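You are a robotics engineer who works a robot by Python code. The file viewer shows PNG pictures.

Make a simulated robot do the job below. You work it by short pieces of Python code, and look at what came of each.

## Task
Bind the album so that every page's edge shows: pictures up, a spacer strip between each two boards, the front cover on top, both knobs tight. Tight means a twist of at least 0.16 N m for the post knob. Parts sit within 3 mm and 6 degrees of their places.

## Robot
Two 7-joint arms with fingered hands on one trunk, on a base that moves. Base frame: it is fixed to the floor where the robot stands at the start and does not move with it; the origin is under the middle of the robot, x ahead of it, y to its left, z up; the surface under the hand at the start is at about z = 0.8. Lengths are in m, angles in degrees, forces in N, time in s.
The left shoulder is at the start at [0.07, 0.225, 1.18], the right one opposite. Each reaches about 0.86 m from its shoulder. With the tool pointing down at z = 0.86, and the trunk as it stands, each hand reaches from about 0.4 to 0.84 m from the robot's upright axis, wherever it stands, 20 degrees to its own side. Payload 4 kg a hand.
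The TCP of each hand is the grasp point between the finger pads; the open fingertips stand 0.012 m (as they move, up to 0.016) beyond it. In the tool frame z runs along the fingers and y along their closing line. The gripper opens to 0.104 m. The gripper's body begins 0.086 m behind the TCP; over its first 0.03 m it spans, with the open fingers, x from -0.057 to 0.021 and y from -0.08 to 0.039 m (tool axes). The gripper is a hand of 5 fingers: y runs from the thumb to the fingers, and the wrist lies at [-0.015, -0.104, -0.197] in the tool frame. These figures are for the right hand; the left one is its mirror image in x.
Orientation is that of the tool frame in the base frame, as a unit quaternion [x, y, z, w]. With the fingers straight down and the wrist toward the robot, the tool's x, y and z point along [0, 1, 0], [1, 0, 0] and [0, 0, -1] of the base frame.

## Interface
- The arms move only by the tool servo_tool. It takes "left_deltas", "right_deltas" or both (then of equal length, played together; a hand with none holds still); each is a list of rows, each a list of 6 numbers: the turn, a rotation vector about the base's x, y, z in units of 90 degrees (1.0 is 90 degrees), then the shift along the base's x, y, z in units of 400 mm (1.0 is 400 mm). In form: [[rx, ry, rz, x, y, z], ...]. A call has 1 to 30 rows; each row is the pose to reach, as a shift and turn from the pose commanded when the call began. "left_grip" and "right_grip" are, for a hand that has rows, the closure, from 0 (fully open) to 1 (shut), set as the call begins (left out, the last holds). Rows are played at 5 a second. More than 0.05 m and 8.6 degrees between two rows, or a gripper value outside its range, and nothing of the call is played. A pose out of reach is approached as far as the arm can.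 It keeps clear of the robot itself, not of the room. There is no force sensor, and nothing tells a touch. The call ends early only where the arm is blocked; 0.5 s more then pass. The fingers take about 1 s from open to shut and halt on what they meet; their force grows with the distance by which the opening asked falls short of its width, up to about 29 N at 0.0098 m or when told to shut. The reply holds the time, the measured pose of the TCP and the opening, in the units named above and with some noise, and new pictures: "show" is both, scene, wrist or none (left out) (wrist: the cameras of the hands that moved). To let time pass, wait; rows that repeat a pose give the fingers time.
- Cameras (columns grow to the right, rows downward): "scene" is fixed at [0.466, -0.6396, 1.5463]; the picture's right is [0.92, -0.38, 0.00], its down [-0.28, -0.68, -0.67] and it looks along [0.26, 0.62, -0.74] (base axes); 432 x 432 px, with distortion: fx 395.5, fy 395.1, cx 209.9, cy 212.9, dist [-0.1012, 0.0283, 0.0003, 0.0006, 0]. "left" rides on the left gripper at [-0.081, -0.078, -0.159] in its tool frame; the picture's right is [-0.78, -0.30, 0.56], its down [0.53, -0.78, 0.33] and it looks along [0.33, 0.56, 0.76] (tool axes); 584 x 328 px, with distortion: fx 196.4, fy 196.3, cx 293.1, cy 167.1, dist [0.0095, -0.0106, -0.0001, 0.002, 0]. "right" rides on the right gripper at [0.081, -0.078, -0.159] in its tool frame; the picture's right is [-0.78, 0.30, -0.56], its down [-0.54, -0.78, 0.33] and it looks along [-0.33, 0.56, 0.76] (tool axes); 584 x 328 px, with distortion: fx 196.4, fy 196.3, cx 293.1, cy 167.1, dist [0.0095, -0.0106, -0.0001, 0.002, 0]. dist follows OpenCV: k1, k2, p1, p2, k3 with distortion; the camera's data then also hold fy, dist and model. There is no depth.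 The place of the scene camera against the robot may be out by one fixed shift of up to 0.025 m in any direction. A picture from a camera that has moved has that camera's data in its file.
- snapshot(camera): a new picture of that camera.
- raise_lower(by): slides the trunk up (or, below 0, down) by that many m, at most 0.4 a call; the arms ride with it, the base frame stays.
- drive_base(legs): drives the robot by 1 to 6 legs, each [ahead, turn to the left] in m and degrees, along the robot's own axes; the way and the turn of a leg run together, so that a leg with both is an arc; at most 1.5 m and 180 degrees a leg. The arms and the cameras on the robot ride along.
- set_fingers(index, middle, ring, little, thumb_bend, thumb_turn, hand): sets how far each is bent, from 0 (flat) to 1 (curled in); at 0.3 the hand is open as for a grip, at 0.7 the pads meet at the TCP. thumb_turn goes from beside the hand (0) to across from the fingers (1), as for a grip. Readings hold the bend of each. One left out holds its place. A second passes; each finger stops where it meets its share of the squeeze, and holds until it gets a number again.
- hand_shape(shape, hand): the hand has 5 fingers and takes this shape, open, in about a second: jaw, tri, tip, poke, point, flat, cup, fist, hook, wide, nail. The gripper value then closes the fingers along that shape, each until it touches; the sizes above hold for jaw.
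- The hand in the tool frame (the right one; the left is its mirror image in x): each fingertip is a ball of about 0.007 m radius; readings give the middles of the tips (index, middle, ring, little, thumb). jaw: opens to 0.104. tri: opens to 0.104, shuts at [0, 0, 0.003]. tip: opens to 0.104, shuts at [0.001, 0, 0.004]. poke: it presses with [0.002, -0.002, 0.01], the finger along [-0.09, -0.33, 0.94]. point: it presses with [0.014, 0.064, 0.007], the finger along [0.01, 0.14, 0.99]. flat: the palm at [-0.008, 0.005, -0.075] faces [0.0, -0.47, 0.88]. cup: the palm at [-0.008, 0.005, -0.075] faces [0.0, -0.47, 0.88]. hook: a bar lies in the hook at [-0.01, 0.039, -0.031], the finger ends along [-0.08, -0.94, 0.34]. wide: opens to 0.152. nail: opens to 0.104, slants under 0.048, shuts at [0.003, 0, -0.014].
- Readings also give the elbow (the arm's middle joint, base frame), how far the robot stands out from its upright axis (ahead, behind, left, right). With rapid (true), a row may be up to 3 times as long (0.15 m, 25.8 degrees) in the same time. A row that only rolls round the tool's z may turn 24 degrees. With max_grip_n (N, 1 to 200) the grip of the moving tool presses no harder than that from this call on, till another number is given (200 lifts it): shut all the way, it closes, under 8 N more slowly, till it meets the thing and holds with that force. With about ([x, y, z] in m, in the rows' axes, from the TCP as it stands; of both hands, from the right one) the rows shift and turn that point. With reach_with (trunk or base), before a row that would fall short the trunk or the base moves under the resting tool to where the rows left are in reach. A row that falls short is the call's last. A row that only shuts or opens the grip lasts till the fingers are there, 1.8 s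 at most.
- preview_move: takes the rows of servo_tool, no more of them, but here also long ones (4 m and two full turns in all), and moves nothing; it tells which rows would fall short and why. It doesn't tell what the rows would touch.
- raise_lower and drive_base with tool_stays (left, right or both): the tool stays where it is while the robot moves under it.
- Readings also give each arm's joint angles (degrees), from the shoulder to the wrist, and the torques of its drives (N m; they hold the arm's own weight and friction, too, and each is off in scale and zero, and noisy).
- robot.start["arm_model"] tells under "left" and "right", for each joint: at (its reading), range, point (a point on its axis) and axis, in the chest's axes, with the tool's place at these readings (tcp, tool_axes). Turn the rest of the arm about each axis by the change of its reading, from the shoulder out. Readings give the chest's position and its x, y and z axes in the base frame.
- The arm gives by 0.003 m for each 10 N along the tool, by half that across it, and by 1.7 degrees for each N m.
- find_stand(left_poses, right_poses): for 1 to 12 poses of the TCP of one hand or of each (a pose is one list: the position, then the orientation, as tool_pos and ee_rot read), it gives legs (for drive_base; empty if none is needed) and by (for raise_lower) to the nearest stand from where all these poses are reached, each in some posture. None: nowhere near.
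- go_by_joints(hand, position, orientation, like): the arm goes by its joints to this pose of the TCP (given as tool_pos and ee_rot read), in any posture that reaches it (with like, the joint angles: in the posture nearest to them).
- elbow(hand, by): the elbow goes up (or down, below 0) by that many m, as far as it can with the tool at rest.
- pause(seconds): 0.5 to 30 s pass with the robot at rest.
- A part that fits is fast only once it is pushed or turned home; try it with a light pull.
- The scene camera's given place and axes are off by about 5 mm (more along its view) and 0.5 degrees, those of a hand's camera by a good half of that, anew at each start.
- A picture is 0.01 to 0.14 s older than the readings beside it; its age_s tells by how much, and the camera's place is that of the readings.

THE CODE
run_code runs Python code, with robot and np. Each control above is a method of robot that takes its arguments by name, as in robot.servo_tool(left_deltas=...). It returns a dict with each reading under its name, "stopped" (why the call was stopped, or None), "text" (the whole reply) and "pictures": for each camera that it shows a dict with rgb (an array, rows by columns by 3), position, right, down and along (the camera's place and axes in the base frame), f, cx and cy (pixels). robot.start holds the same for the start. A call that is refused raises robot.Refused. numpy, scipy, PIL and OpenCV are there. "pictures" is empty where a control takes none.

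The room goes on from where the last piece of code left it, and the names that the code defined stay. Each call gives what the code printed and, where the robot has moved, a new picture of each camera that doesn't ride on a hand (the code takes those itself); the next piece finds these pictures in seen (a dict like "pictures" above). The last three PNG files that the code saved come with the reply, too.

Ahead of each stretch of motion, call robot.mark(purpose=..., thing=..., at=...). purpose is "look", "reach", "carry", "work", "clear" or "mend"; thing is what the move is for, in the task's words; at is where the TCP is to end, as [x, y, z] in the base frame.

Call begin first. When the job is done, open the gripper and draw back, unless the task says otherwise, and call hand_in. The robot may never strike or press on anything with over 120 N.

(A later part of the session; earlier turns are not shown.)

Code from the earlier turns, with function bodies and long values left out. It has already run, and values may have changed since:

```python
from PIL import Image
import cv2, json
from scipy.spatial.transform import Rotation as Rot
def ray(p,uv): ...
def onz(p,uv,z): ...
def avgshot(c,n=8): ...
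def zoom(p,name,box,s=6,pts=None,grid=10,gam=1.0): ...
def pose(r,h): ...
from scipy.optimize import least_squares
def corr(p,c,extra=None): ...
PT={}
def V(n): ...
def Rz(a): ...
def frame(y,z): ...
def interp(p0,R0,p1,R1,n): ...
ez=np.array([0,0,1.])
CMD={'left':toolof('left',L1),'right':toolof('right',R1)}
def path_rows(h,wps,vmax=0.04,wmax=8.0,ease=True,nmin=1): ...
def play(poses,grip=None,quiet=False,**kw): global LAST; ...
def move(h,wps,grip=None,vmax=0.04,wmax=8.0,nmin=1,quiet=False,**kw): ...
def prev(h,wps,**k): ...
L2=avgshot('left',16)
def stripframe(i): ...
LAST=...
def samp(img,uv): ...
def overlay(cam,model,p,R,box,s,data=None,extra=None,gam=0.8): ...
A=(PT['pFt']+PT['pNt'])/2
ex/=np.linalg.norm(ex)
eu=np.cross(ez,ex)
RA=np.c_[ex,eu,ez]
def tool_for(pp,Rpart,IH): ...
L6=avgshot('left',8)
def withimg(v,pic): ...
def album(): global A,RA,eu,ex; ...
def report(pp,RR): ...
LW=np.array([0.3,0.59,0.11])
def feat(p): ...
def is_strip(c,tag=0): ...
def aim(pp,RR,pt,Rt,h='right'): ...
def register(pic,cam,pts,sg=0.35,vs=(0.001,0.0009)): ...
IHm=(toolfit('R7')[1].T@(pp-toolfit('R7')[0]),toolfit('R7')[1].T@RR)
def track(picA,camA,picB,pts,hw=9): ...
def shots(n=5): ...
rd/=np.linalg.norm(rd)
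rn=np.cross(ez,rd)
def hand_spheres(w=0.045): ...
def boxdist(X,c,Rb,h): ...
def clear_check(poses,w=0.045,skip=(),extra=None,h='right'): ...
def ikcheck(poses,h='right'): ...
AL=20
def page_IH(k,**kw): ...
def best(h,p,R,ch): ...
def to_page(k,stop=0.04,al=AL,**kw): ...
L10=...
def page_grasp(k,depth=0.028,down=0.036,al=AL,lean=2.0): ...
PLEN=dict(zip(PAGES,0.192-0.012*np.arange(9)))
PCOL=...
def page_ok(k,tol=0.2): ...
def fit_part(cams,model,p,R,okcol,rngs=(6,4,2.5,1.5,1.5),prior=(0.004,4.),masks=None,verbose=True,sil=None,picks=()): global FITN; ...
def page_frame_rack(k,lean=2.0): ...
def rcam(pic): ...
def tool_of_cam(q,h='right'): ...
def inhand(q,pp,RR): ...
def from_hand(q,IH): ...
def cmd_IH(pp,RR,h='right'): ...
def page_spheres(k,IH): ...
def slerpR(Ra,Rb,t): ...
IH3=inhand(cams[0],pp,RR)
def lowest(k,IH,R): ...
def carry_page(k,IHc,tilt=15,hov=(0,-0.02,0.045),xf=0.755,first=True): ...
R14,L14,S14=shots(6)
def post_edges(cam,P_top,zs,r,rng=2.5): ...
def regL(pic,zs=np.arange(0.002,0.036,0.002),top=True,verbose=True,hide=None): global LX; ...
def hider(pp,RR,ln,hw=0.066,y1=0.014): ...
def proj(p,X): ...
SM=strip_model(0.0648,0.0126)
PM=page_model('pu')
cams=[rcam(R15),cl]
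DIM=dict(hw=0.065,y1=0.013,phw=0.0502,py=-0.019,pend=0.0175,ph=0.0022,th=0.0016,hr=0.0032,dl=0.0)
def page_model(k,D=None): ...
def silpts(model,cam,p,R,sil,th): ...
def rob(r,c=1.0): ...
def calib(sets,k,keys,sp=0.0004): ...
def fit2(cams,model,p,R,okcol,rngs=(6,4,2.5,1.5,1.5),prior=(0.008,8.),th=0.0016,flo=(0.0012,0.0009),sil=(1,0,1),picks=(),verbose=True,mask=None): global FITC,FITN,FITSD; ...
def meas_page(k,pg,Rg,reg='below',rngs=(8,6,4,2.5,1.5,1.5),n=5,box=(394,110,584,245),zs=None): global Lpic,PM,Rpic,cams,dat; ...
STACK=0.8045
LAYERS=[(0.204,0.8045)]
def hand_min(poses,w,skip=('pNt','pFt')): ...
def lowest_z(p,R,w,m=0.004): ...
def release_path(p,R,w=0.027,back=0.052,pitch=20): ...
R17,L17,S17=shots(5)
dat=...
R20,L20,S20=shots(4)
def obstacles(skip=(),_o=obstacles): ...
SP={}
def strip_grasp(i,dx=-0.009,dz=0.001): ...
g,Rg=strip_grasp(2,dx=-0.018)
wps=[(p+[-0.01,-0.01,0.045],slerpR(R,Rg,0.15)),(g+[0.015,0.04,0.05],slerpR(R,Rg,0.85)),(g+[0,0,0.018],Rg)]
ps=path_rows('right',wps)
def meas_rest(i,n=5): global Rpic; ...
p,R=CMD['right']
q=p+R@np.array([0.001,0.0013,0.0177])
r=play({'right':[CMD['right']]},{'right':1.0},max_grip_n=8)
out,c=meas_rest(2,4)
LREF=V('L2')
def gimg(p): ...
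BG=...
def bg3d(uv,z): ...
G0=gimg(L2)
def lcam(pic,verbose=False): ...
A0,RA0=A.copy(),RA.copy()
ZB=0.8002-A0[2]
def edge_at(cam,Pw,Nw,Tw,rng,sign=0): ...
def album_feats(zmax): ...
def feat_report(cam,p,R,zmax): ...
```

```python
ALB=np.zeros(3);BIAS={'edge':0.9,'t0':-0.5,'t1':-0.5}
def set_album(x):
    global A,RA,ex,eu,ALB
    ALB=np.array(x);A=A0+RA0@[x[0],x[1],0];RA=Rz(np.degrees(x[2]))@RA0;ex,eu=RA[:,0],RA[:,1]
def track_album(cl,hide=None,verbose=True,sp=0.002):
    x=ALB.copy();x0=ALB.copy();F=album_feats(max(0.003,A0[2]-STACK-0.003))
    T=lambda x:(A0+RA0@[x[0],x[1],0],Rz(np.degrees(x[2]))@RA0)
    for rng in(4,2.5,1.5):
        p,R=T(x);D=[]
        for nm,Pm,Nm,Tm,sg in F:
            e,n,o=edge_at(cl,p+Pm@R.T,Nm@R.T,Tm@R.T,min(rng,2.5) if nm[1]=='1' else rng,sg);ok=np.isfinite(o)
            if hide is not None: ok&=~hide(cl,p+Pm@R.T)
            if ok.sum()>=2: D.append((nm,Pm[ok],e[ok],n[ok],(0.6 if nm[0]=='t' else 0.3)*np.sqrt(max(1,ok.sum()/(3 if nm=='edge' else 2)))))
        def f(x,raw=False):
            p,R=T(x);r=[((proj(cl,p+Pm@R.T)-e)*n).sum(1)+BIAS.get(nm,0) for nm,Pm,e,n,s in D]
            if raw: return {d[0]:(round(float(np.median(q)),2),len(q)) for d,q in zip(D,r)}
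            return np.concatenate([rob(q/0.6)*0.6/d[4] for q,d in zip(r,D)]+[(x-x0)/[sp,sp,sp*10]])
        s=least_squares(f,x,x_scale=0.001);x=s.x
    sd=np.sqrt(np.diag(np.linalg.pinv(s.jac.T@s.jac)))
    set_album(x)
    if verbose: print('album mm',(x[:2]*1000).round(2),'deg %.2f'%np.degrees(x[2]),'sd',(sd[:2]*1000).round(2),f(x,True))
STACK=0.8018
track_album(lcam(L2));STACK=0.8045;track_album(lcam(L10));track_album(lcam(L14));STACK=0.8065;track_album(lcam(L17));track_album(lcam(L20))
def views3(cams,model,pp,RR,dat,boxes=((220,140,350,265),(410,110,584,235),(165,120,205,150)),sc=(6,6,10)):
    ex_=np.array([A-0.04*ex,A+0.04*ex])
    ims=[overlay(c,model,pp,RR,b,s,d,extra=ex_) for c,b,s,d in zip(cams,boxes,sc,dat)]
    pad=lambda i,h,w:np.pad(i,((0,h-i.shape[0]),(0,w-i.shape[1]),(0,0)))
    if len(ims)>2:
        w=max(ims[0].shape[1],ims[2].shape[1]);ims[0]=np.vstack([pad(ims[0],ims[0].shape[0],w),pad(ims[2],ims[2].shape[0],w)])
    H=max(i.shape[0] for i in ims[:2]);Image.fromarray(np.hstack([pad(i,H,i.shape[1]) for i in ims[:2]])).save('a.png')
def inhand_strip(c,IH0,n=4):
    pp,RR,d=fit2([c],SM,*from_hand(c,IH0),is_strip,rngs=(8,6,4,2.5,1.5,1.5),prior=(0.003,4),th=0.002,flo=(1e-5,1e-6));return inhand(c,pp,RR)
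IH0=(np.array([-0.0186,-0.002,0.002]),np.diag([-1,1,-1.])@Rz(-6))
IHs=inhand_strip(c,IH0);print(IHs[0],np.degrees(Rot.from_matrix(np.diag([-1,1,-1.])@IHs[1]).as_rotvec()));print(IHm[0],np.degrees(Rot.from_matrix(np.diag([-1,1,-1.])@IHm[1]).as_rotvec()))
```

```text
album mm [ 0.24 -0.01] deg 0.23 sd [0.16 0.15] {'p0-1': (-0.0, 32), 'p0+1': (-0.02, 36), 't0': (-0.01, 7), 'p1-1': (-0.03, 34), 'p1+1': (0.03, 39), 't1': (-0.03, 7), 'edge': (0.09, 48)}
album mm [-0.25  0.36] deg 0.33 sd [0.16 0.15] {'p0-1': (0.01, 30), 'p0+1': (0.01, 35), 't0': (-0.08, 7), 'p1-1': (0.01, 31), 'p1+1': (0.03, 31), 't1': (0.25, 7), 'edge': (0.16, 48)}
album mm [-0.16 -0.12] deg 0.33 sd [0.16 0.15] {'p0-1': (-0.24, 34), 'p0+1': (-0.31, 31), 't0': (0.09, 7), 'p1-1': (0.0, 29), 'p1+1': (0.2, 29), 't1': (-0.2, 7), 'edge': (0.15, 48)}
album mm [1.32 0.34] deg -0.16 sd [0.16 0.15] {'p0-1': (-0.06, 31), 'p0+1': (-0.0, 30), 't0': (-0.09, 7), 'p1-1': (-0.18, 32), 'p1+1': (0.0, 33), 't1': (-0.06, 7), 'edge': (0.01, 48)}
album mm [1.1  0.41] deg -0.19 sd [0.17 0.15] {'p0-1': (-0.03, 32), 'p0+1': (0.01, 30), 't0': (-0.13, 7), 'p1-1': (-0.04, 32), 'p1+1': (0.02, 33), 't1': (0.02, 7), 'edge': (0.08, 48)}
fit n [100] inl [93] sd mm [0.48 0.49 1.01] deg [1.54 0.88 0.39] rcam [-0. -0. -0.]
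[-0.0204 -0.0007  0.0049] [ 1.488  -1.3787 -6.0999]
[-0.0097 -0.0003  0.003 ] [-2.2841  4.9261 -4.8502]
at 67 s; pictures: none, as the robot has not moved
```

```python
FL=np.diag([-1,1,-1.])
def carry_strip(IHg,hov=0.012):
    ph,Rh=tool_for(A+[0,0,hov],RA,IHg);p,R=CMD['right']
    up=interp(p,R,p+[0,0,0.012],R,2)
    sv=CMD['right'];CMD['right']=up[-1]
    wps=[(p+[0,0.004,0.045],R),(np.array([0.60,max(p[1]+0.1,-0.08),0.895]),slerpR(R,Rh,0.4)),(ph+[-0.02,-0.045,0.025],Rh),(ph,Rh)]
    ps=up+path_rows('right',wps);CMD['right']=sv
    clear_check(ps[3:],0.025);return ps
def meas_strip(pg,Rg,alb=True,rngs=(10,8,6,4,2.5,1.5,1.5),n=5,picks=()):
    global cams,dat,Rpic,Lpic,Spic
    Rpic,Lpic,Spic=shots(n);cl=lcam(Lpic)
    if alb: track_album(cl,hider(pg,Rg,0.0256,y1=0.016),sp=0.0004)
    return refit_strip(pg,Rg,cl,rngs,picks)
def refit_strip(pg,Rg,cl,rngs=(2.5,1.5,1.5),picks=()):
    global cams,dat
    pp,RR,dat=fit2([rcam(Rpic),cl,withimg('S',Spic)],SM,pg,Rg,is_strip,rngs=rngs,th=0.002,flo=(0.0012,0.0007),picks=picks);cams=FITC;report(pp,RR)
    views3(cams,SM,pp,RR,dat);return pp,RR
robot.mark(purpose='carry',thing='second spacer strip',at=(A-[0,0,0.03]).tolist())
IHg=(np.array([-0.019,-0.002,0.0025]),FL@Rot.from_rotvec(np.radians([0,2,-6])).as_matrix())
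ps=carry_strip(IHg);r=play({'right':ps});print(r['right_fingertips'])
pp,RR=meas_strip(A+[0,0,0.012],RA)
```

```text
clear {'strips': (0.038, 0), 'pNt': (0.013, 11), 'pFt': (0.031, 12)}
t 70.8 stopped=None
 right p=[0.7106 0.2455 0.8614] dp=[-1.2 -2.7 -0.1] dR=[ 0.13 -0.09  0.13] w=0.0206 q=[75.1, 5.5, -87.7, 62.5, 84.4, -47.6, -16.7] elbow=[0.5709, -0.1365, 1.0983]
[[0.0051, 0.019, 0.0045], [-0.0111, 0.0182, 0.0049], [-0.0282, 0.0166, 0.0003], [-0.0436, 0.0149, -0.0127], [-0.0012, -0.0174, 0.0032]]
album mm [1.27 0.45] deg -0.07 sd [0.17 0.16] {'p0-1': (-0.16, 14), 'p0+1': (-0.26, 13), 'p1-1': (0.48, 4), 'p1+1': (0.72, 3), 'edge': (0.14, 48)}
fit n [93, 62, 40] inl [78, 52, 38] sd mm [0.22 0.48 0.41] deg [0.59 0.29 0.19] rcam [0.2 0.1 0.2]
near hole [ 0.2  -2.67 10.97] far hole [ 0.19 -1.35 10.59] rot deg (about ex,u,z) [-1.15  0.26  0.94]
at 71 s; pictures: scene, a.png
```

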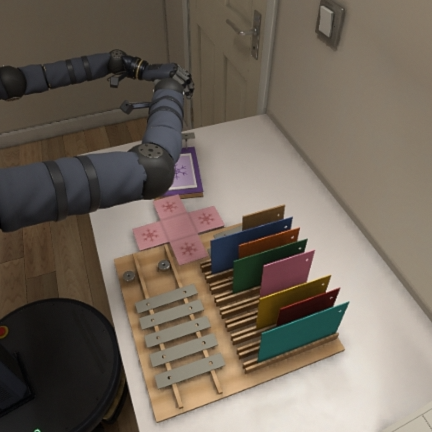

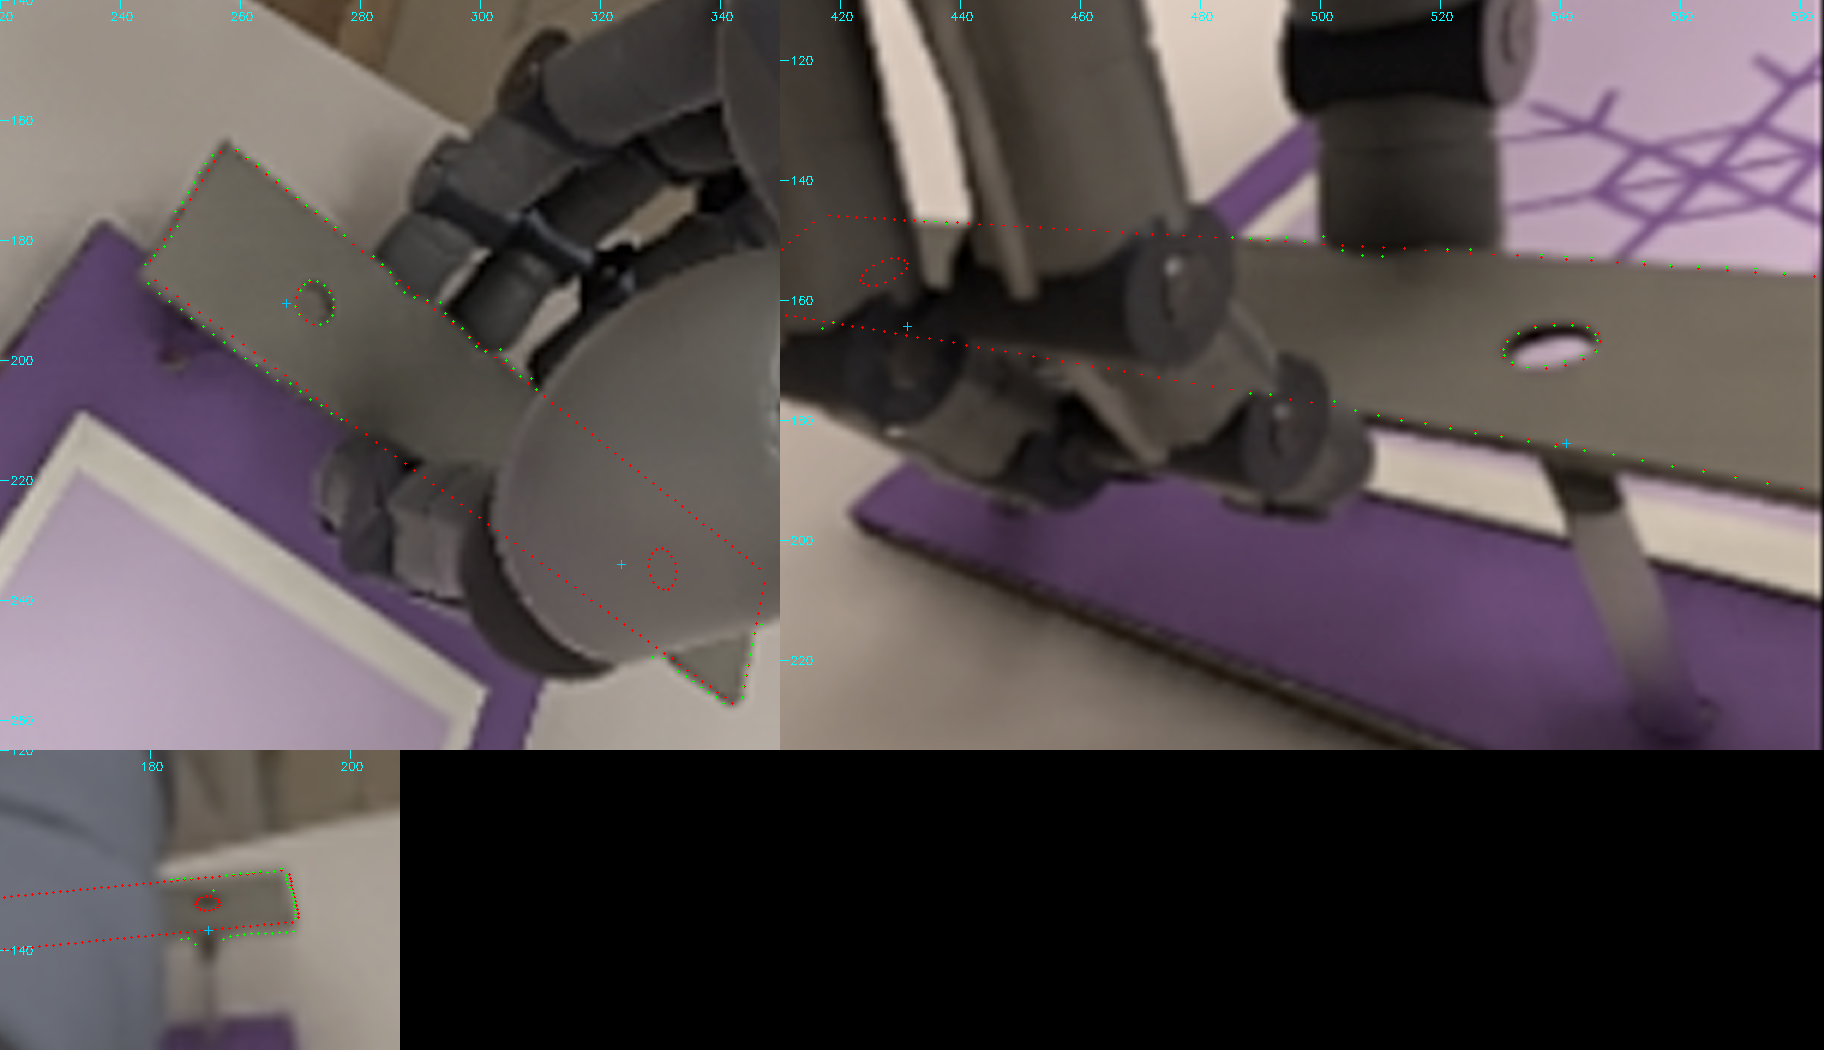

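```python
def servo_err(h='right',c=None):
    tp,tR=tool_of_cam(c or cams[0],h); return (tp+pose(LAST,h)[0])/2-CMD[h][0]
def aim2(pp,RR,pt,Rt,keep=0.15,h='right'):
    e=servo_err(h); print('servo err',(e*1000).round(1)); p,R=aim(pp,RR,pt,Rt,h); return p+(1-keep)*e,R
r=move('right',[aim2(pp,RR,A+[0,0,0.004],RA)],nmin=2)
pp,RR=meas_strip(A+[0,0,0.004],RA,alb=False,rngs=(6,4,2.5,1.5,1.5));print(servo_err()*1000)
```

```text
servo err [-1.2 -2.4 -0.7]
t 71.6 stopped=None
 right p=[0.7113 0.2468 0.8539] dp=[ 0.1 -1.6 -0.1] dR=[ 0.2  -0.1   0.29] w=0.0200 q=[74.2, 6.1, -87.9, 63.3, 82.9, -45.6, -15.5] elbow=[0.575, -0.1425, 1.0922]
fit n [97, 67, 46] inl [83, 54, 40] sd mm [0.21 0.45 0.4 ] deg [0.57 0.28 0.18] rcam [-0.1  0.2  0.4]
near hole [-0.13 -0.89  4.34] far hole [-0.15 -1.94  5.51] rot deg (about ex,u,z) [ 0.87 -0.84 -0.74]
[-0.2372 -1.5291  0.1329]
at 72 s; pictures: scene, a.png
```

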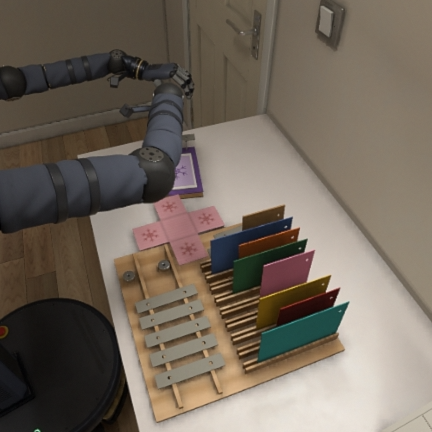

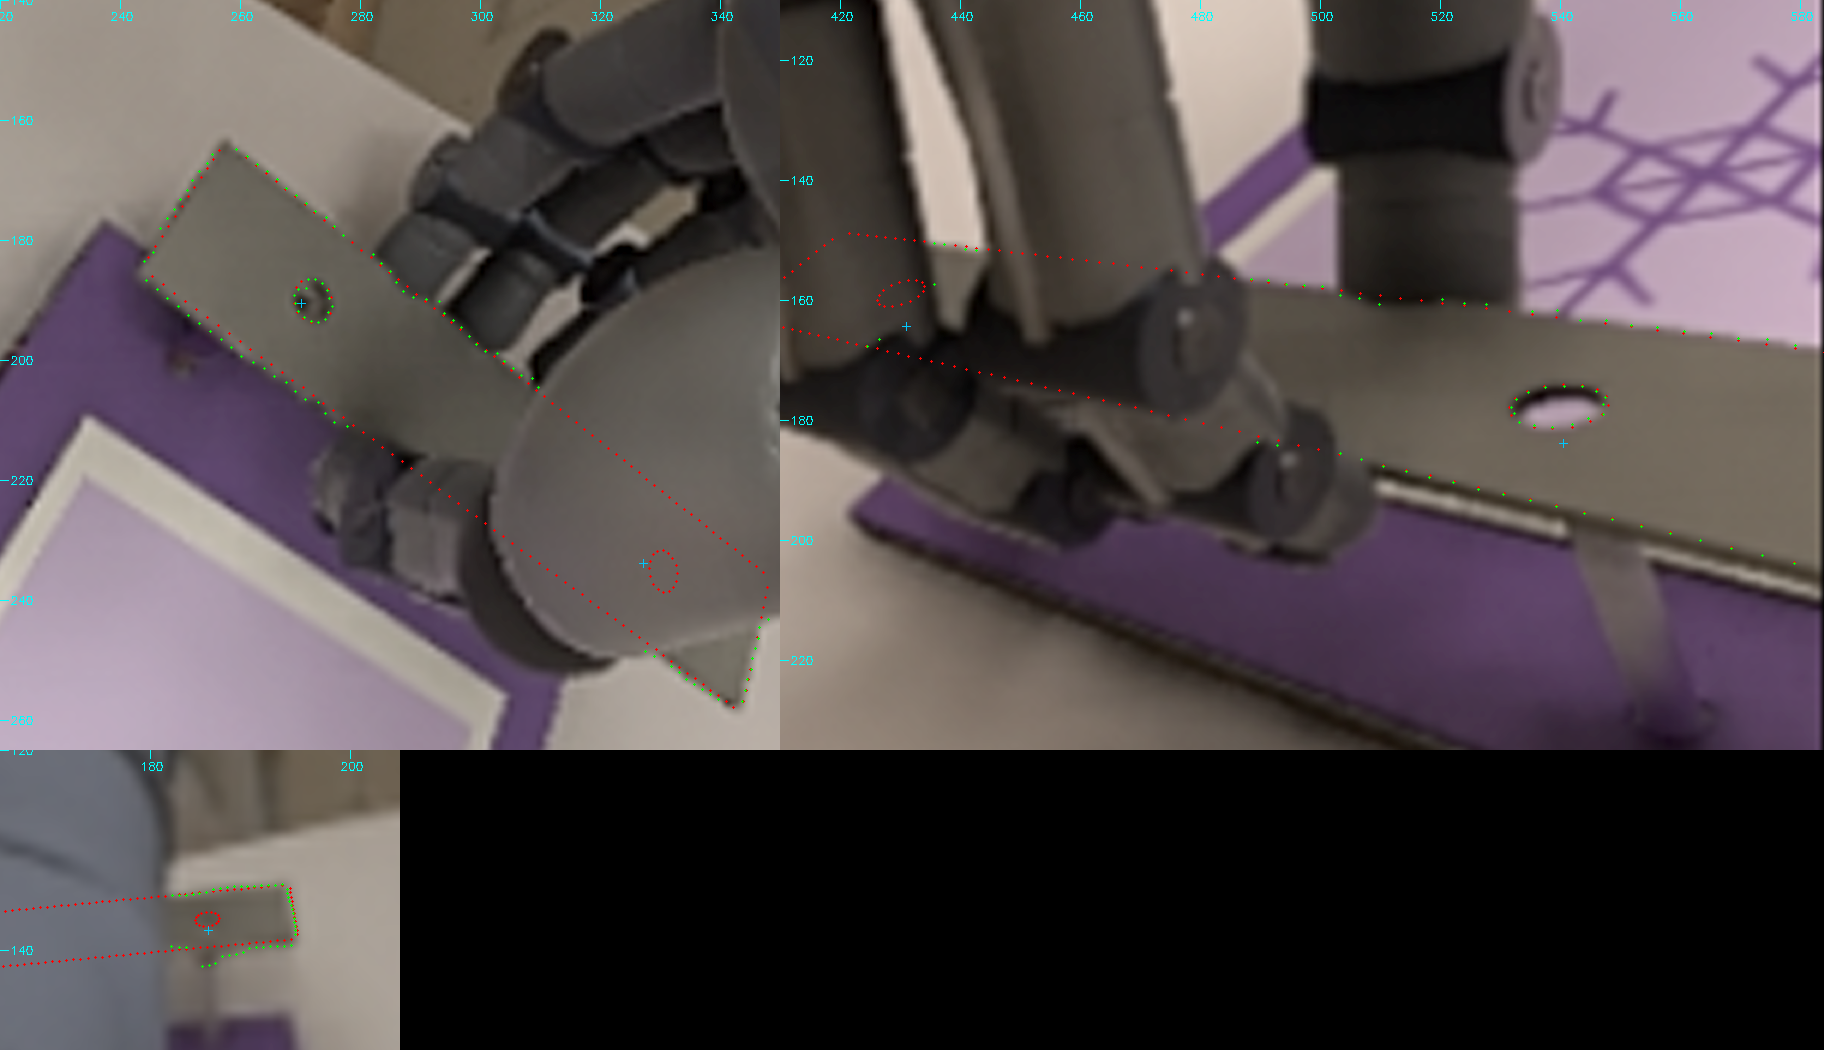

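```python
def insert(pp,RR,Rt,depth=0.006,gain=0.9,zfirst=0.003,rg=0.8):
    Rm=slerpR(RR,Rt,rg);pt=pp+(A-pp)*[gain,gain,0];pt[2]=min(pp[2],A[2]+zfirst)
    a=aim(pp,RR,pt,Rm);b=(a[0]-[0,0,pt[2]-(A[2]-depth)],a[1])
    return play({'right':[a,a]+interp(*a,*b,3)})
r=insert(pp,RR,RA)
pp,RR=meas_strip(A-[0,0,0.006],RA,alb=False,rngs=(6,4,2.5,1.5,1.5))
```

```text
t 73.1 stopped=None
 right p=[0.7104 0.2482 0.843 ] dp=[-1.2 -1.2 -0.3] dR=[-0.04 -0.06  0.14] w=0.0211 q=[73.1, 4.7, -87.6, 60.2, 84.2, -46.1, -18.3] elbow=[0.5713, -0.1337, 1.0814]
fit n [98, 58, 43] inl [85, 34, 36] sd mm [0.21 0.46 0.43] deg [0.69 0.33 0.19] rcam [0.1 0.1 0.1]
near hole [-0.14 -0.58 -7.62] far hole [-0.16  0.24 -5.79] rot deg (about ex,u,z) [-0.82 -1.32  0.58]
at 73 s; pictures: scene, a.png
```

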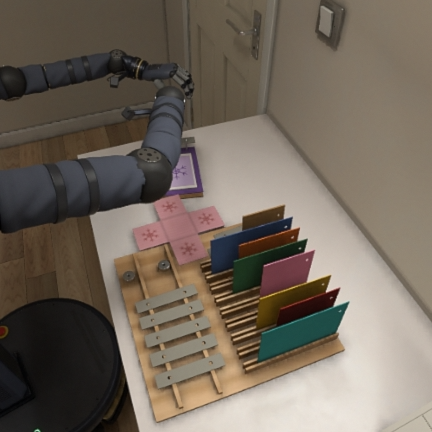

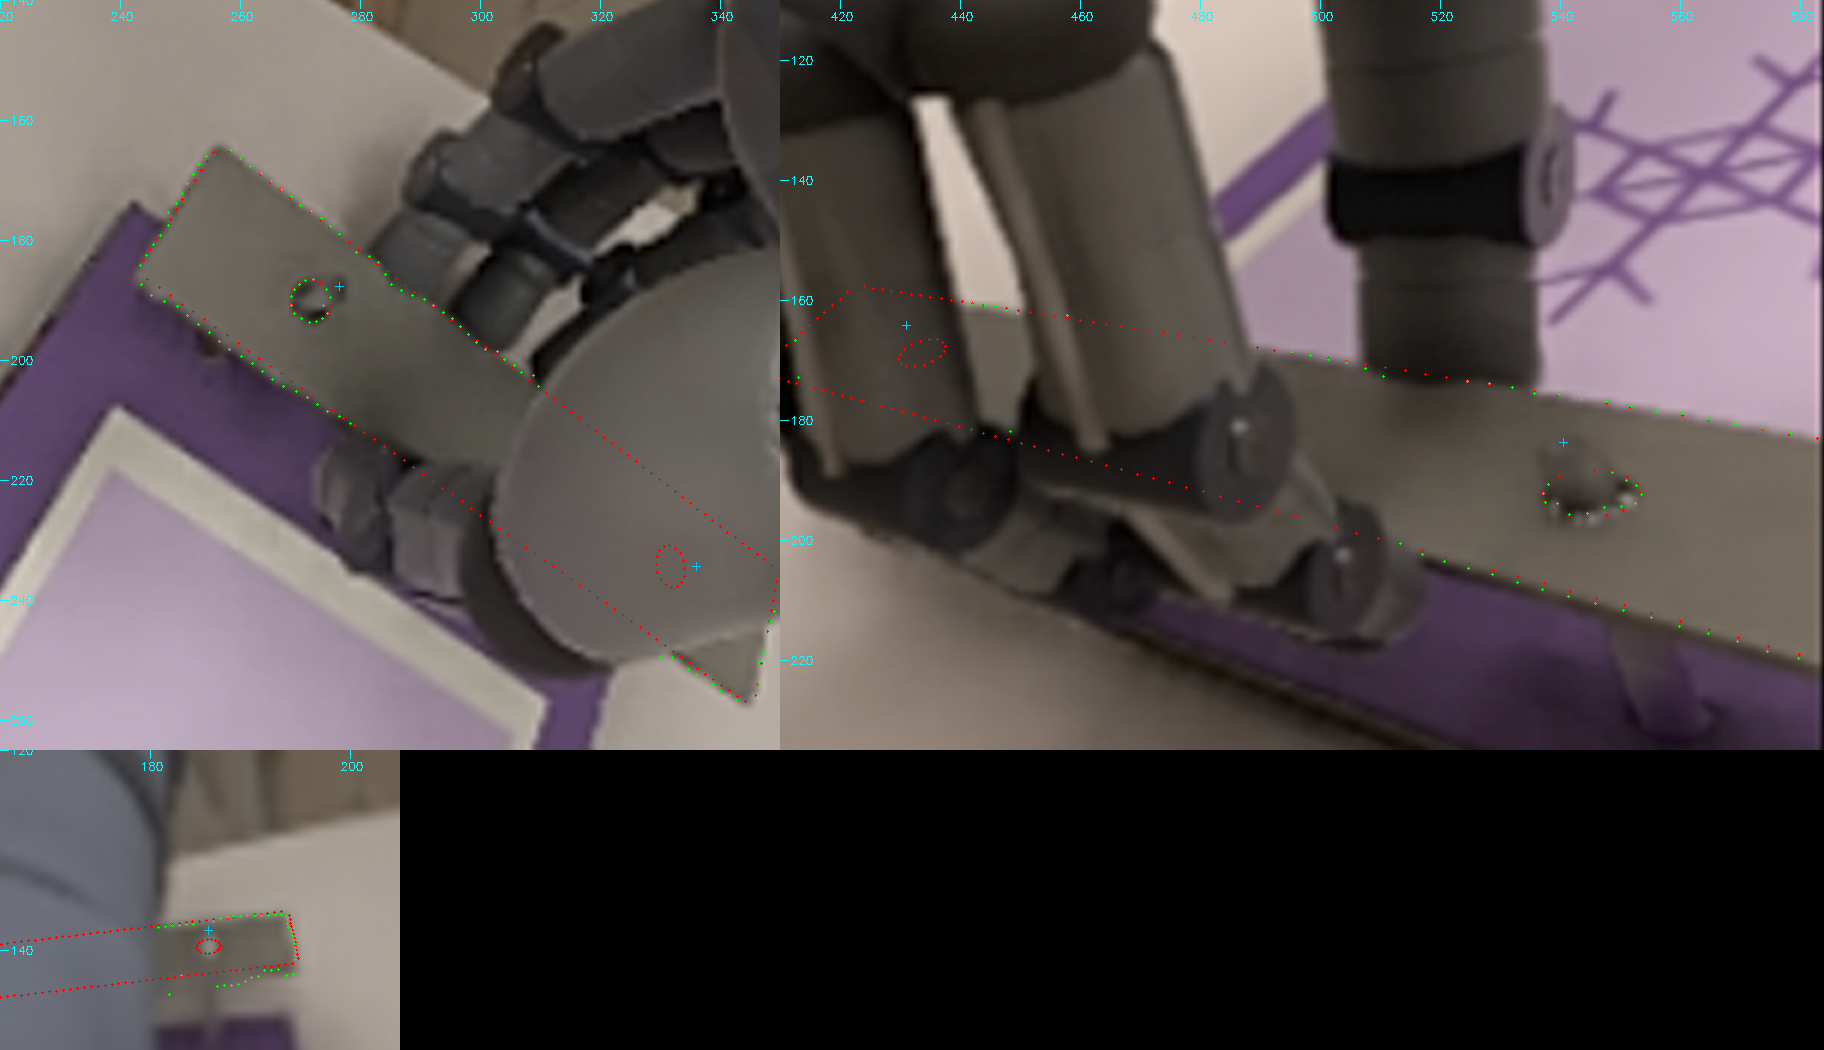

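```python
def finish_strip(pp,RR,ztop,name):
    p,R=aim(pp,RR,np.r_[(pp+(A-pp)*0.5)[:2],ztop],RR)
    if p[2]<CMD['right'][0][2]-0.001: move('right',[(p,R)],vmax=0.01,quiet=True)
    robot.mark(purpose='clear',thing=name,at=(p+[0,0,0.06]).tolist())
    return play({'right':[CMD['right']]},{'right':0.64})
RIH=Rot.from_rotvec(np.radians([5.0,10.0,0])).as_matrix()
def page_IHn(k,depth=0.029,X=0.030):
    z=np.cos(np.radians(AL))*np.array([0,1.,0])-np.sin(np.radians(AL))*np.array([1.,0,0]); Rt=frame([0,0,-1.],z)  # tool in the page frame, unsettled
    R=Rt.T@RIH; G=np.array([X,0.013-PLEN[k]+depth,0.0]); return np.array([0,-0.0025,0])-R@G,R
print(IH3,page_IHn('pu'))
def page_grasp(k,**kw): return tool_for(*page_frame_rack(k),page_IHn(k,**kw))
def to_page(k,**kw):
    g,Rg=page_grasp(k,**kw); p,R=CMD['right']; ap=Rg[:,2]-rn*(Rg[:,2]@rn)
    Rm=frame([1,0,0.0],[0.45,0,-0.9]); R3=slerpR(Rm,Rg,0.8)
    up=np.r_[p[:2],max(p[2]+0.02,0.872)]
    return [(up,R),(up+[-0.005,-0.04,0.035],slerpR(R,Rm,1/6)),(np.array([0.70,0.05,0.99]),Rm),(np.array([max(0.70,g[0]-0.02),g[1]+0.085,1.025]),R3),(np.array([g[0]-0.012,g[1],1.012]),Rg),(g-0.025*ap+[0,0,0.025],Rg),(g,Rg)]
r=finish_strip(pp,RR,0.8195,'second spacer strip');STACK=0.809
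Lq=avgshot('left',3)
wps=to_page('blu');ps=path_rows('right',wps);clear_check(ps,0.038);r=prev('right',wps)
zoom(Lq,'a.png',(400,110,584,280),5)
```

```text
(array([ 0.0187, -0.0202,  0.151 ]), array([[ 0.9418,  0.3118,  0.1254],
       [ 0.1645, -0.1025, -0.981 ],
       [-0.293 ,  0.9446, -0.1478]])) (array([ 0.0243, -0.0207,  0.1499]), array([[ 0.928 ,  0.3479,  0.1333],
       [ 0.1734, -0.0867, -0.981 ],
       [-0.3297,  0.9335, -0.1408]]))
t 75.8 stopped=None
 right p=[0.7131 0.2488 0.8231] dp=[ 1.5 -0.7  1.2] dR=[-0.04 -0.06  0.14] w=0.0385 q=[72.0, 3.9, -89.2, 58.0, 85.4, -43.9, -20.1] elbow=[0.5689, -0.1286, 1.0764]
clear {'blu': (0.011, 26), 'gr': (0.013, 27), 'or': (0.008, 27), 'slots': (0.033, 27), 'table': (0.028, 0), 'pNt': (0.019, 0), 'pFt': (0.027, 0), 'layer0': (0.025, 0), 'layer1': (0.021, 0)}
28 rows: every row is in reach
right fingertips at the last pose, as now bent (base frame): [[0.696, -0.23, 0.912], [0.69, -0.233, 0.897], [0.68, -0.236, 0.883], [0.663, -0.238, 0.873], [0.698, -0.181, 0.897]]
at 76 s; pictures: scene, a.png
```

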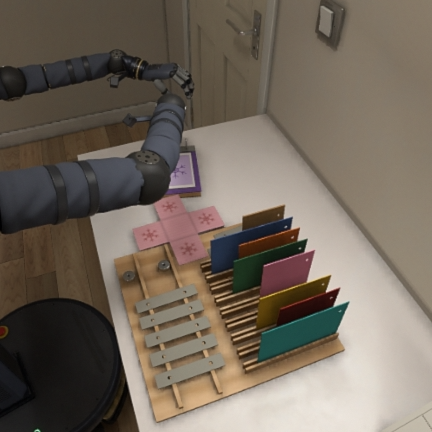

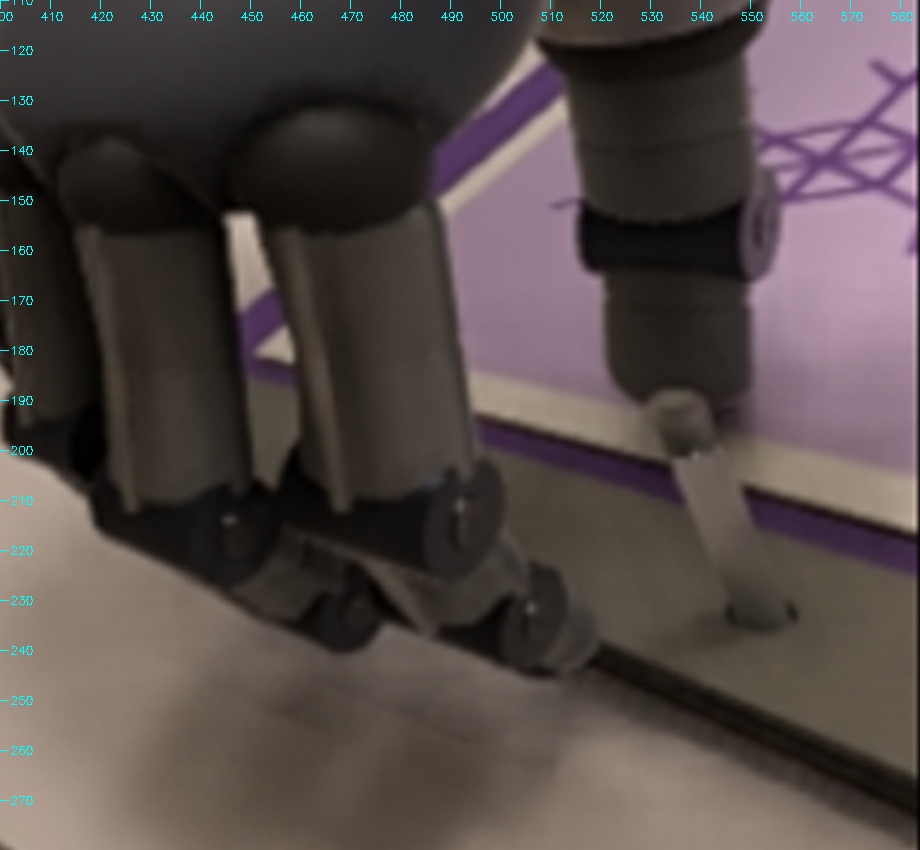

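```python
def meas_page(k,pg,Rg,alb=True,rngs=(8,6,4,2.5,1.5,1.5),n=5,box=(394,110,584,245),picks=()):
    global cams,dat,PM,Rpic,Lpic,CL
    Rpic=avgshot('right',n);Lpic=avgshot('left',n);PM=page_model(k)
    CL=lcam(Lpic)
    if alb: track_album(CL,hider(pg,Rg,PLEN[k]),sp=0.0004)
    return refit_page(k,pg,Rg,rngs,box,picks)
def refit_page(k,pg,Rg,rngs=(2.5,1.5,1.5),box=(394,110,584,245),picks=()):
    global cams,dat
    pp,RR,dat=fit2([rcam(Rpic),CL],PM,pg,Rg,page_ok(k),rngs=rngs,th=DIM['th'],picks=picks);cams=FITC;report(pp,RR)
    views3(cams,PM,pp,RR,dat,boxes=((185,125,365,280),box),sc=(4,6))
    return pp,RR
wps=to_page('blu')
robot.mark(purpose='reach',thing='blue page',at=wps[-1][0].tolist())
r=move('right',wps[:-1],grip=0.66)
Rpic,Lpic,Spic=shots(5)
cl=lcam(Lpic,True)
zoom(Lpic,'b.png',(394,110,584,245),6,pts=proj(cl,np.array([A-0.04*ex,A+0.04*ex])),gam=.8,grid=20)
PM=page_model('blu');pp,RR=page_frame_rack('blu')
Image.fromarray(overlay(rcam(Rpic),PM,pp,RR,(100,60,450,328),4)).save('a.png')
```

```text
t 81.6 stopped=None
 right p=[ 0.6694 -0.2018  0.9386] dp=[-0.5  3.   2.8] dR=[ 0.06 -0.07 -0.11] w=0.0356 q=[-1.6, 15.3, -25.9, 122.9, -69.7, -95.5, 135.3] elbow=[0.2858, -0.2659, 0.8605]
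bg 9 [ 0.02  0.04 -0.12] [0.01 0.27 0.14] res 2.0
at 82 s; pictures: scene, b.png, a.png
```

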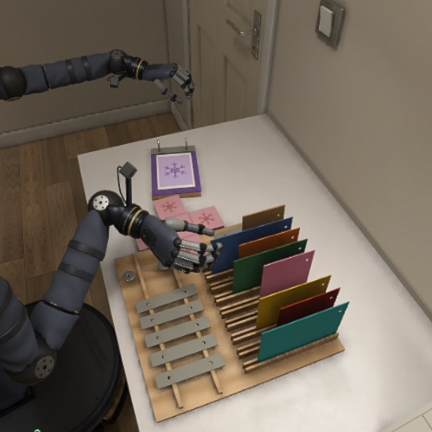

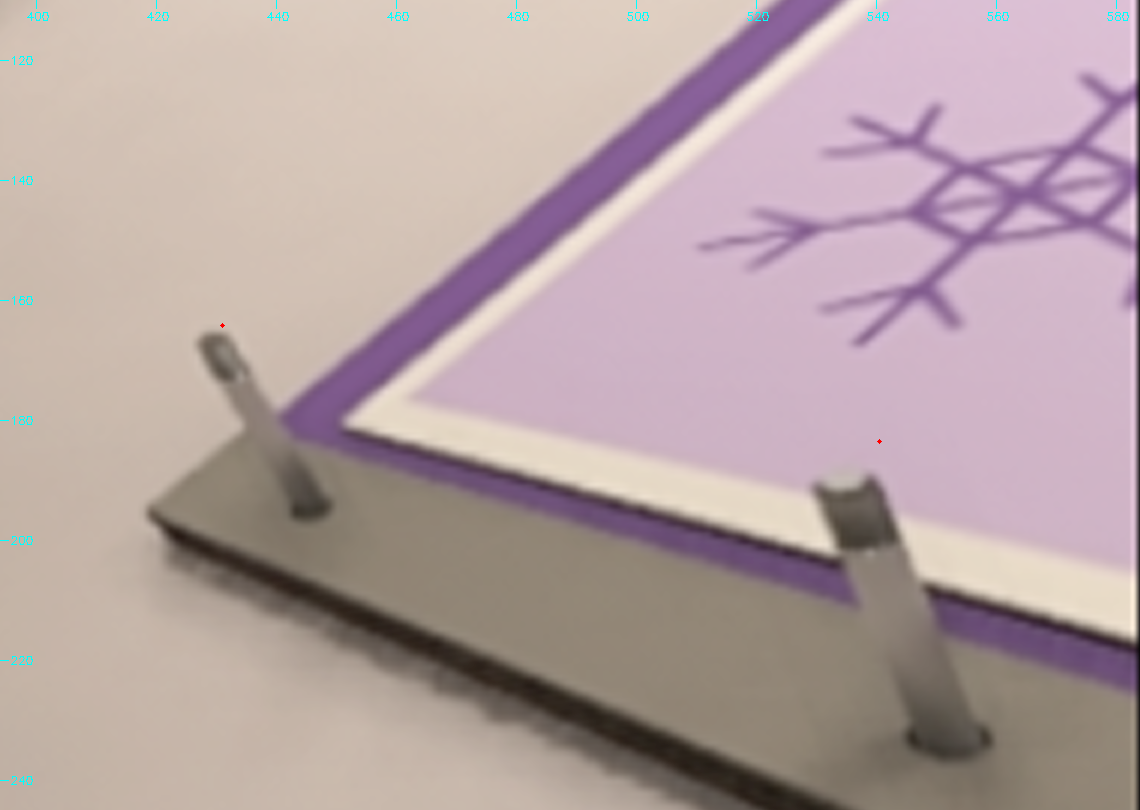

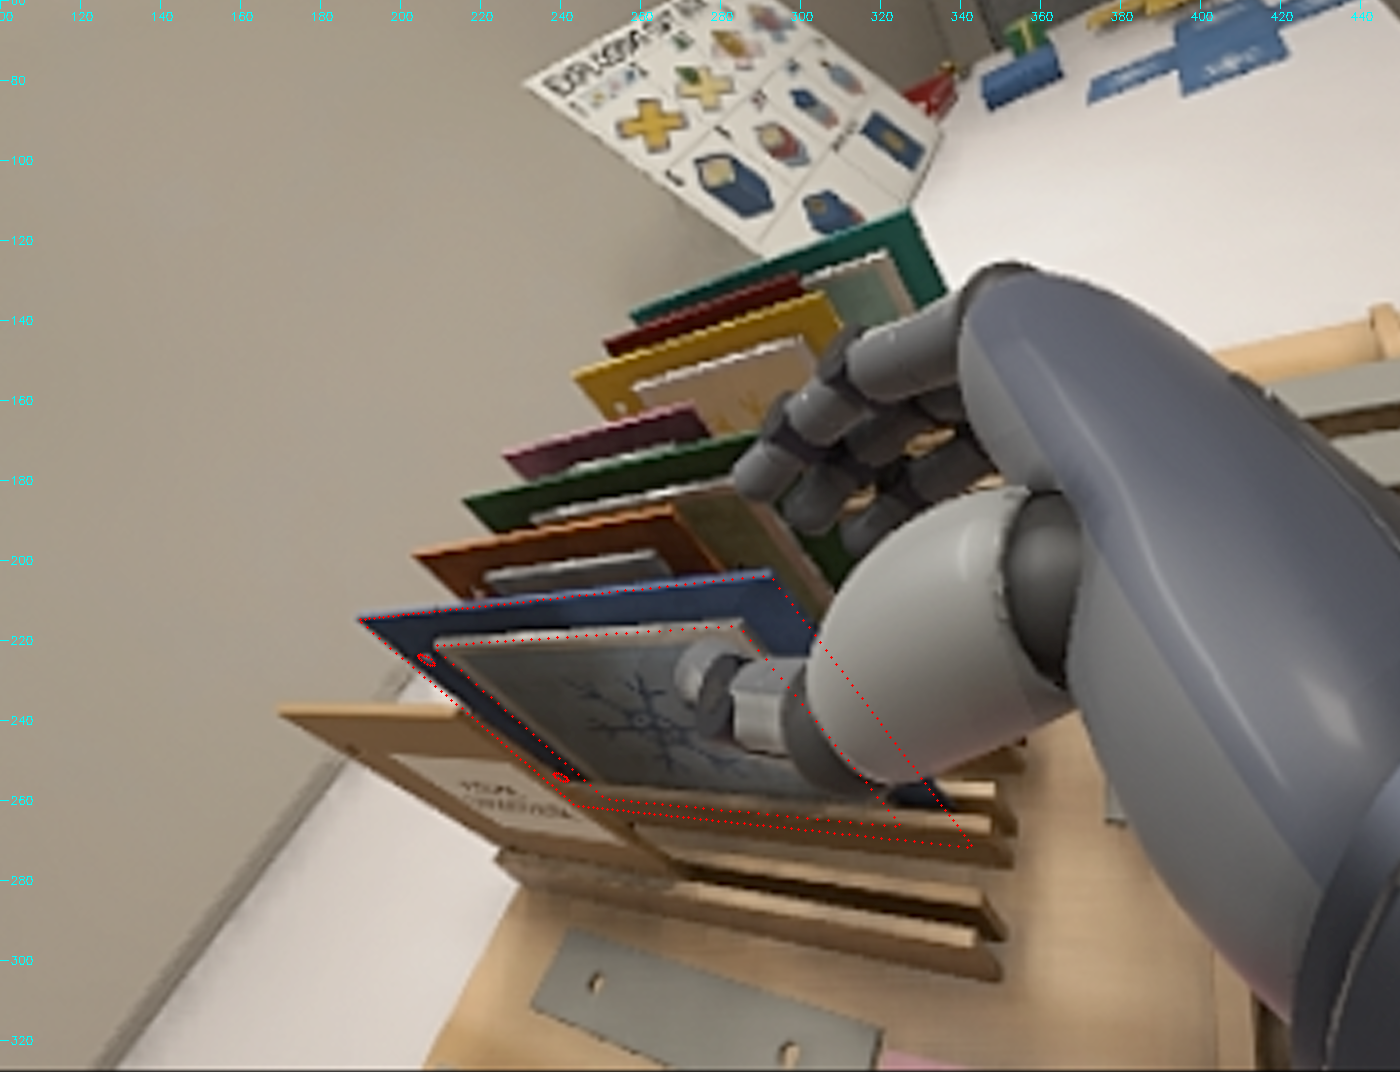

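```python
def seed_album(cl,uvn,uvf):
    n_=onz(cl,uvn,A0[2]);f_=onz(cl,uvf,A0[2]);d=f_-n_;c=(n_+f_)/2
    print('len',np.linalg.norm(d).round(4))
    e=RA0.T@d;q=RA0.T@(c-A0);set_album([q[0],q[1],np.arctan2(e[1],e[0])]);print(ALB)
seed_album(cl,(534.5,190),(429.6,166.4))
track_album(cl,sp=0.004);track_album(cl,sp=0.004)
def show_album(cl,name='b.png'):
    F=album_feats(max(0.003,A0[2]-STACK-0.003))
    pts=np.vstack([proj(cl,A+f[1]@RA.T) for f in F])
    zoom(cl,name,(394,130,584,265),7,pts=pts,gam=.8,grid=20)
show_album(cl)
print(A,ex,BIAS,ZB)
fit=fit2([rcam(Rpic)],PM,pp,RR,page_ok('blu'),rngs=(4,2.5,1.5),prior=(0.002,1.5),flo=(1e-5,1e-6))
print((fit[0]-pp)*1000, np.degrees(Rot.from_matrix(fit[1]@RR.T).as_rotvec()))
for X in ([0.06,-0.1,0],[0.057,-0.03,0],[0.04,-0.158,0]):
    uv=proj(rcam(Rpic),pp+RR@X)[0];print(uv,Rpic['rgb'][int(uv[1]+.5),int(uv[0]+.5)])
```

```text
len 0.0791
Traceback (most recent call last):
  File "code79", line 6, in <module>
    seed_album(cl,(534.5,190),(429.6,166.4))
    ~~~~~~~~~~^^^^^^^^^^^^^^^^^^^^^^^^^^^^^^
  File "code79", line 5, in seed_album
    e=RA0.T@d;q=RA0.T@(c-A0);set_album([q[0],q[1],np.arctan2(e[1],e[0])]);print(ALB)
      ~~~~~^~
ValueError: matmul: Input operand 1 has a mismatch in its core dimension 0, with gufunc signature (n?,k),(k,m?)->(n?,m?) (size 1 is different from 3)
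at 82 s; pictures: none, as the robot has not moved
```

```python
def seed_album(cl,uvn,uvf):
    n_=np.ravel(onz(cl,uvn,A0[2]));f_=np.ravel(onz(cl,uvf,A0[2]));d=f_-n_;c=(n_+f_)/2
    print('len',np.linalg.norm(d).round(4))
    e=RA0.T@d;q=RA0.T@(c-A0);set_album([q[0],q[1],np.arctan2(e[1],e[0])]);print(ALB)
seed_album(cl,(534.5,190),(429.6,166.4))
track_album(cl,sp=0.004);track_album(cl,sp=0.004)
def show_album(cl,name='b.png'):
    F=album_feats(max(0.003,A0[2]-STACK-0.003))
    pts=np.vstack([proj(cl,A+f[1]@RA.T) for f in F])
    zoom(cl,name,(394,130,584,265),7,pts=pts,gam=.8,grid=20)
show_album(cl)
print(A,ex,BIAS,ZB)
fit=fit2([rcam(Rpic)],PM,pp,RR,page_ok('blu'),rngs=(4,2.5,1.5),prior=(0.002,1.5),flo=(1e-5,1e-6))
print((fit[0]-pp)*1000, np.degrees(Rot.from_matrix(fit[1]@RR.T).as_rotvec()))
for X in ([0.06,-0.1,0],[0.057,-0.03,0],[0.04,-0.158,0]):
    uv=proj(rcam(Rpic),pp+RR@X)[0];print(uv,Rpic['rgb'][int(uv[1]+.5),int(uv[0]+.5)])
```

```text
len 0.0791
[ 0.0004  0.0051 -0.0355]
album mm [1.38 4.47] deg -1.96 sd [0.22 0.18] {'p0-1': (0.02, 26), 'p0+1': (-0.03, 32), 'p1-1': (-0.03, 29), 'p1+1': (0.02, 33), 't1': (-0.0, 7), 'edge': (0.13, 48)}
album mm [1.38 4.46] deg -1.96 sd [0.22 0.18] {'p0-1': (0.01, 26), 'p0+1': (-0.03, 32), 'p1-1': (-0.04, 29), 'p1+1': (0.03, 33), 't1': (0.0, 7), 'edge': (0.12, 48)}
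[0.7316 0.2473 0.8476] [ 0.9599 -0.2802  0.    ] {'edge': 0.9, 't0': -0.5, 't1': -0.5} -0.047421918039067146
fit n [55] inl [50] sd mm [1.69 0.79 1.14] deg [0.37 0.51 0.41] rcam [ 0.  0. -0.]
[ 0.6651 -0.9739 -0.4995] [-1.0436 -0.4151 -0.0583]
[245.7384 211.6301] [31 38 52]
[210.7488 216.5654] [21 22 28]
[296.972  220.3474] [28 34 47]
at 82 s; pictures: b.png
```

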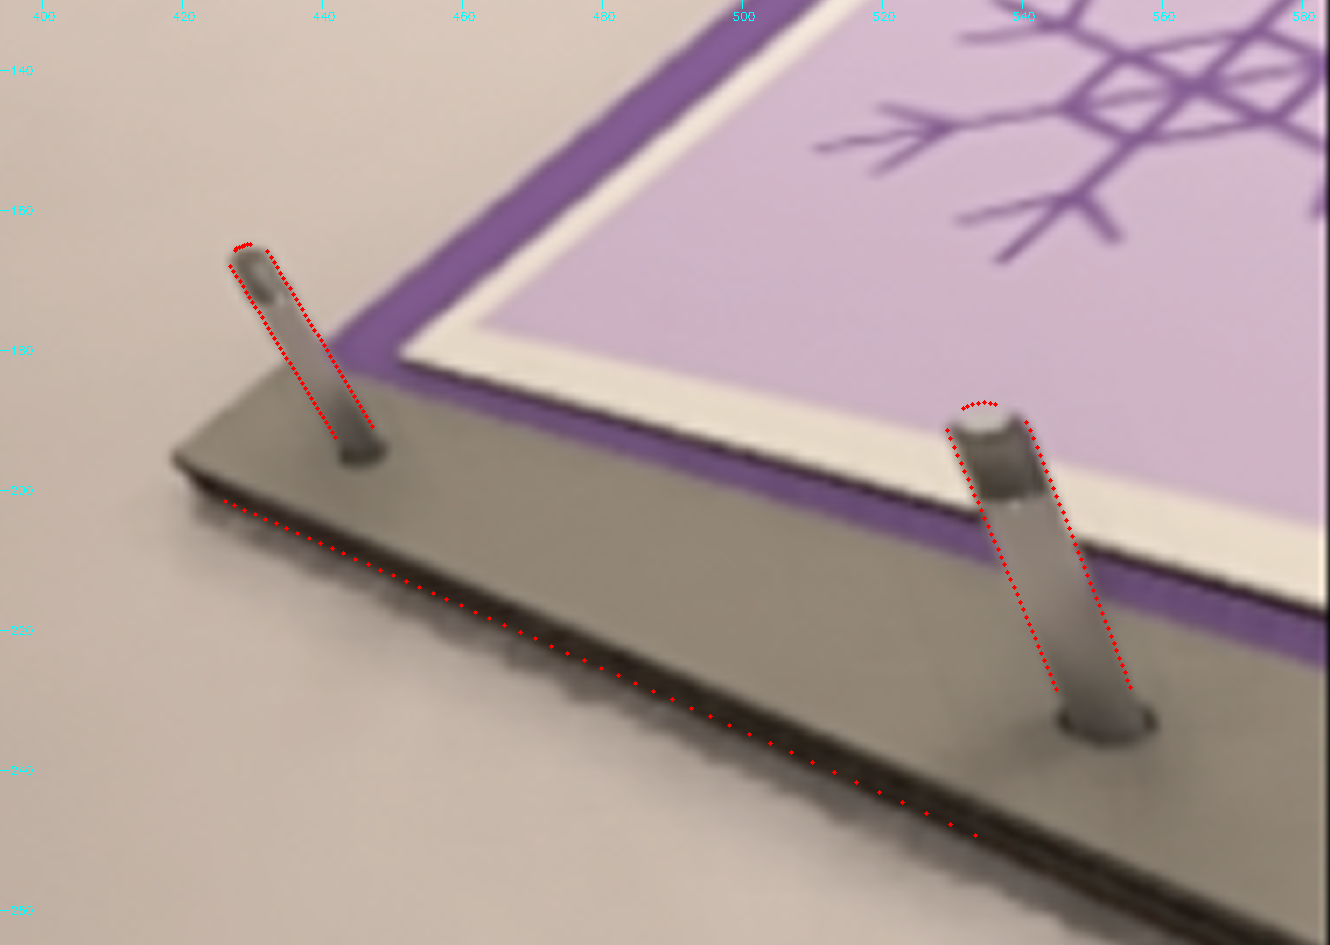

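```python
PCOL['blu']=(36,48,78)
r=move('right',wps[-1:],vmax=0.02)
def check_grasp(k):
    global Rpic,Spic,PM
    Rpic=avgshot('right',4);Spic=avgshot('scene',4);c=rcam(Rpic);PM=page_model(k);pp,RR=page_frame_rack(k)
    p2,R2,d=fit2([c],PM,pp,RR,page_ok(k),rngs=(4,2.5,1.5),prior=(0.002,1.5),flo=(1e-5,1e-6))
    print('vs map',((p2-pp)*1000).round(1),np.degrees(Rot.from_matrix(R2@RR.T).as_rotvec()).round(1))
    tp,tR=tool_of_cam(c);tips=tp+np.array(LAST['right_fingertips'])@tR.T
    q=(tips-p2)@R2;q[:,1]-=0.013-PLEN[k];print('tips in page (x up, from free end, off face) mm\n',(q*1000).round(1))
    a=overlay(c,PM,p2,R2,(150,120,400,328),4,d[0]);s=withimg('S',Spic);uv=proj(s,CMD['right'][0])[0]
    b=zoom(s,None,(uv[0]-52,uv[1]-52,uv[0]+52,uv[1]+52),8,gam=.8,grid=20)
    Image.fromarray(np.hstack([a,b[:a.shape[0]]])).save('a.png');return p2,R2
p2,R2=check_grasp('blu')
```

```text
t 82.9 stopped=None
 right p=[ 0.6935 -0.2056  0.9037] dp=[0.2 0.1 1. ] dR=[0.09 0.03 0.03] w=0.0356 q=[-0.7, 15.1, -24.6, 114.8, -68.3, -91.7, 141.5] elbow=[0.2905, -0.2682, 0.8591]
fit n [108] inl [99] sd mm [1.37 0.53 0.63] deg [0.54 0.31 0.35] rcam [-0. -0. -0.]
vs map [-0.   0.7 -2.4] [-0.  -0.2 -0. ]
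tips in page (x up, from free end, off face) mm
 [[ 40.4  32.6 -25.3]
 [ 24.7  25.7 -28.5]
 [ 10.6  15.7 -30.9]
 [  2.2  -1.2 -32.9]
 [ 26.2  33.2  22.8]]
Traceback (most recent call last):
  File "code81", line 14, in <module>
    p2,R2=check_grasp('blu')
          ~~~~~~~~~~~^^^^^^^
  File "code81", line 13, in check_grasp
    Image.fromarray(np.hstack([a,b[:a.shape[0]]])).save('a.png');return p2,R2
                    ~~~~~~~~~^^^^^^^^^^^^^^^^^^^^
ValueError: all the input array dimensions except for the concatenation axis must match exactly, but along dimension 0, the array at index 0 has size 832 and the array at index 1 has size 831
at 83 s; pictures: scene
```

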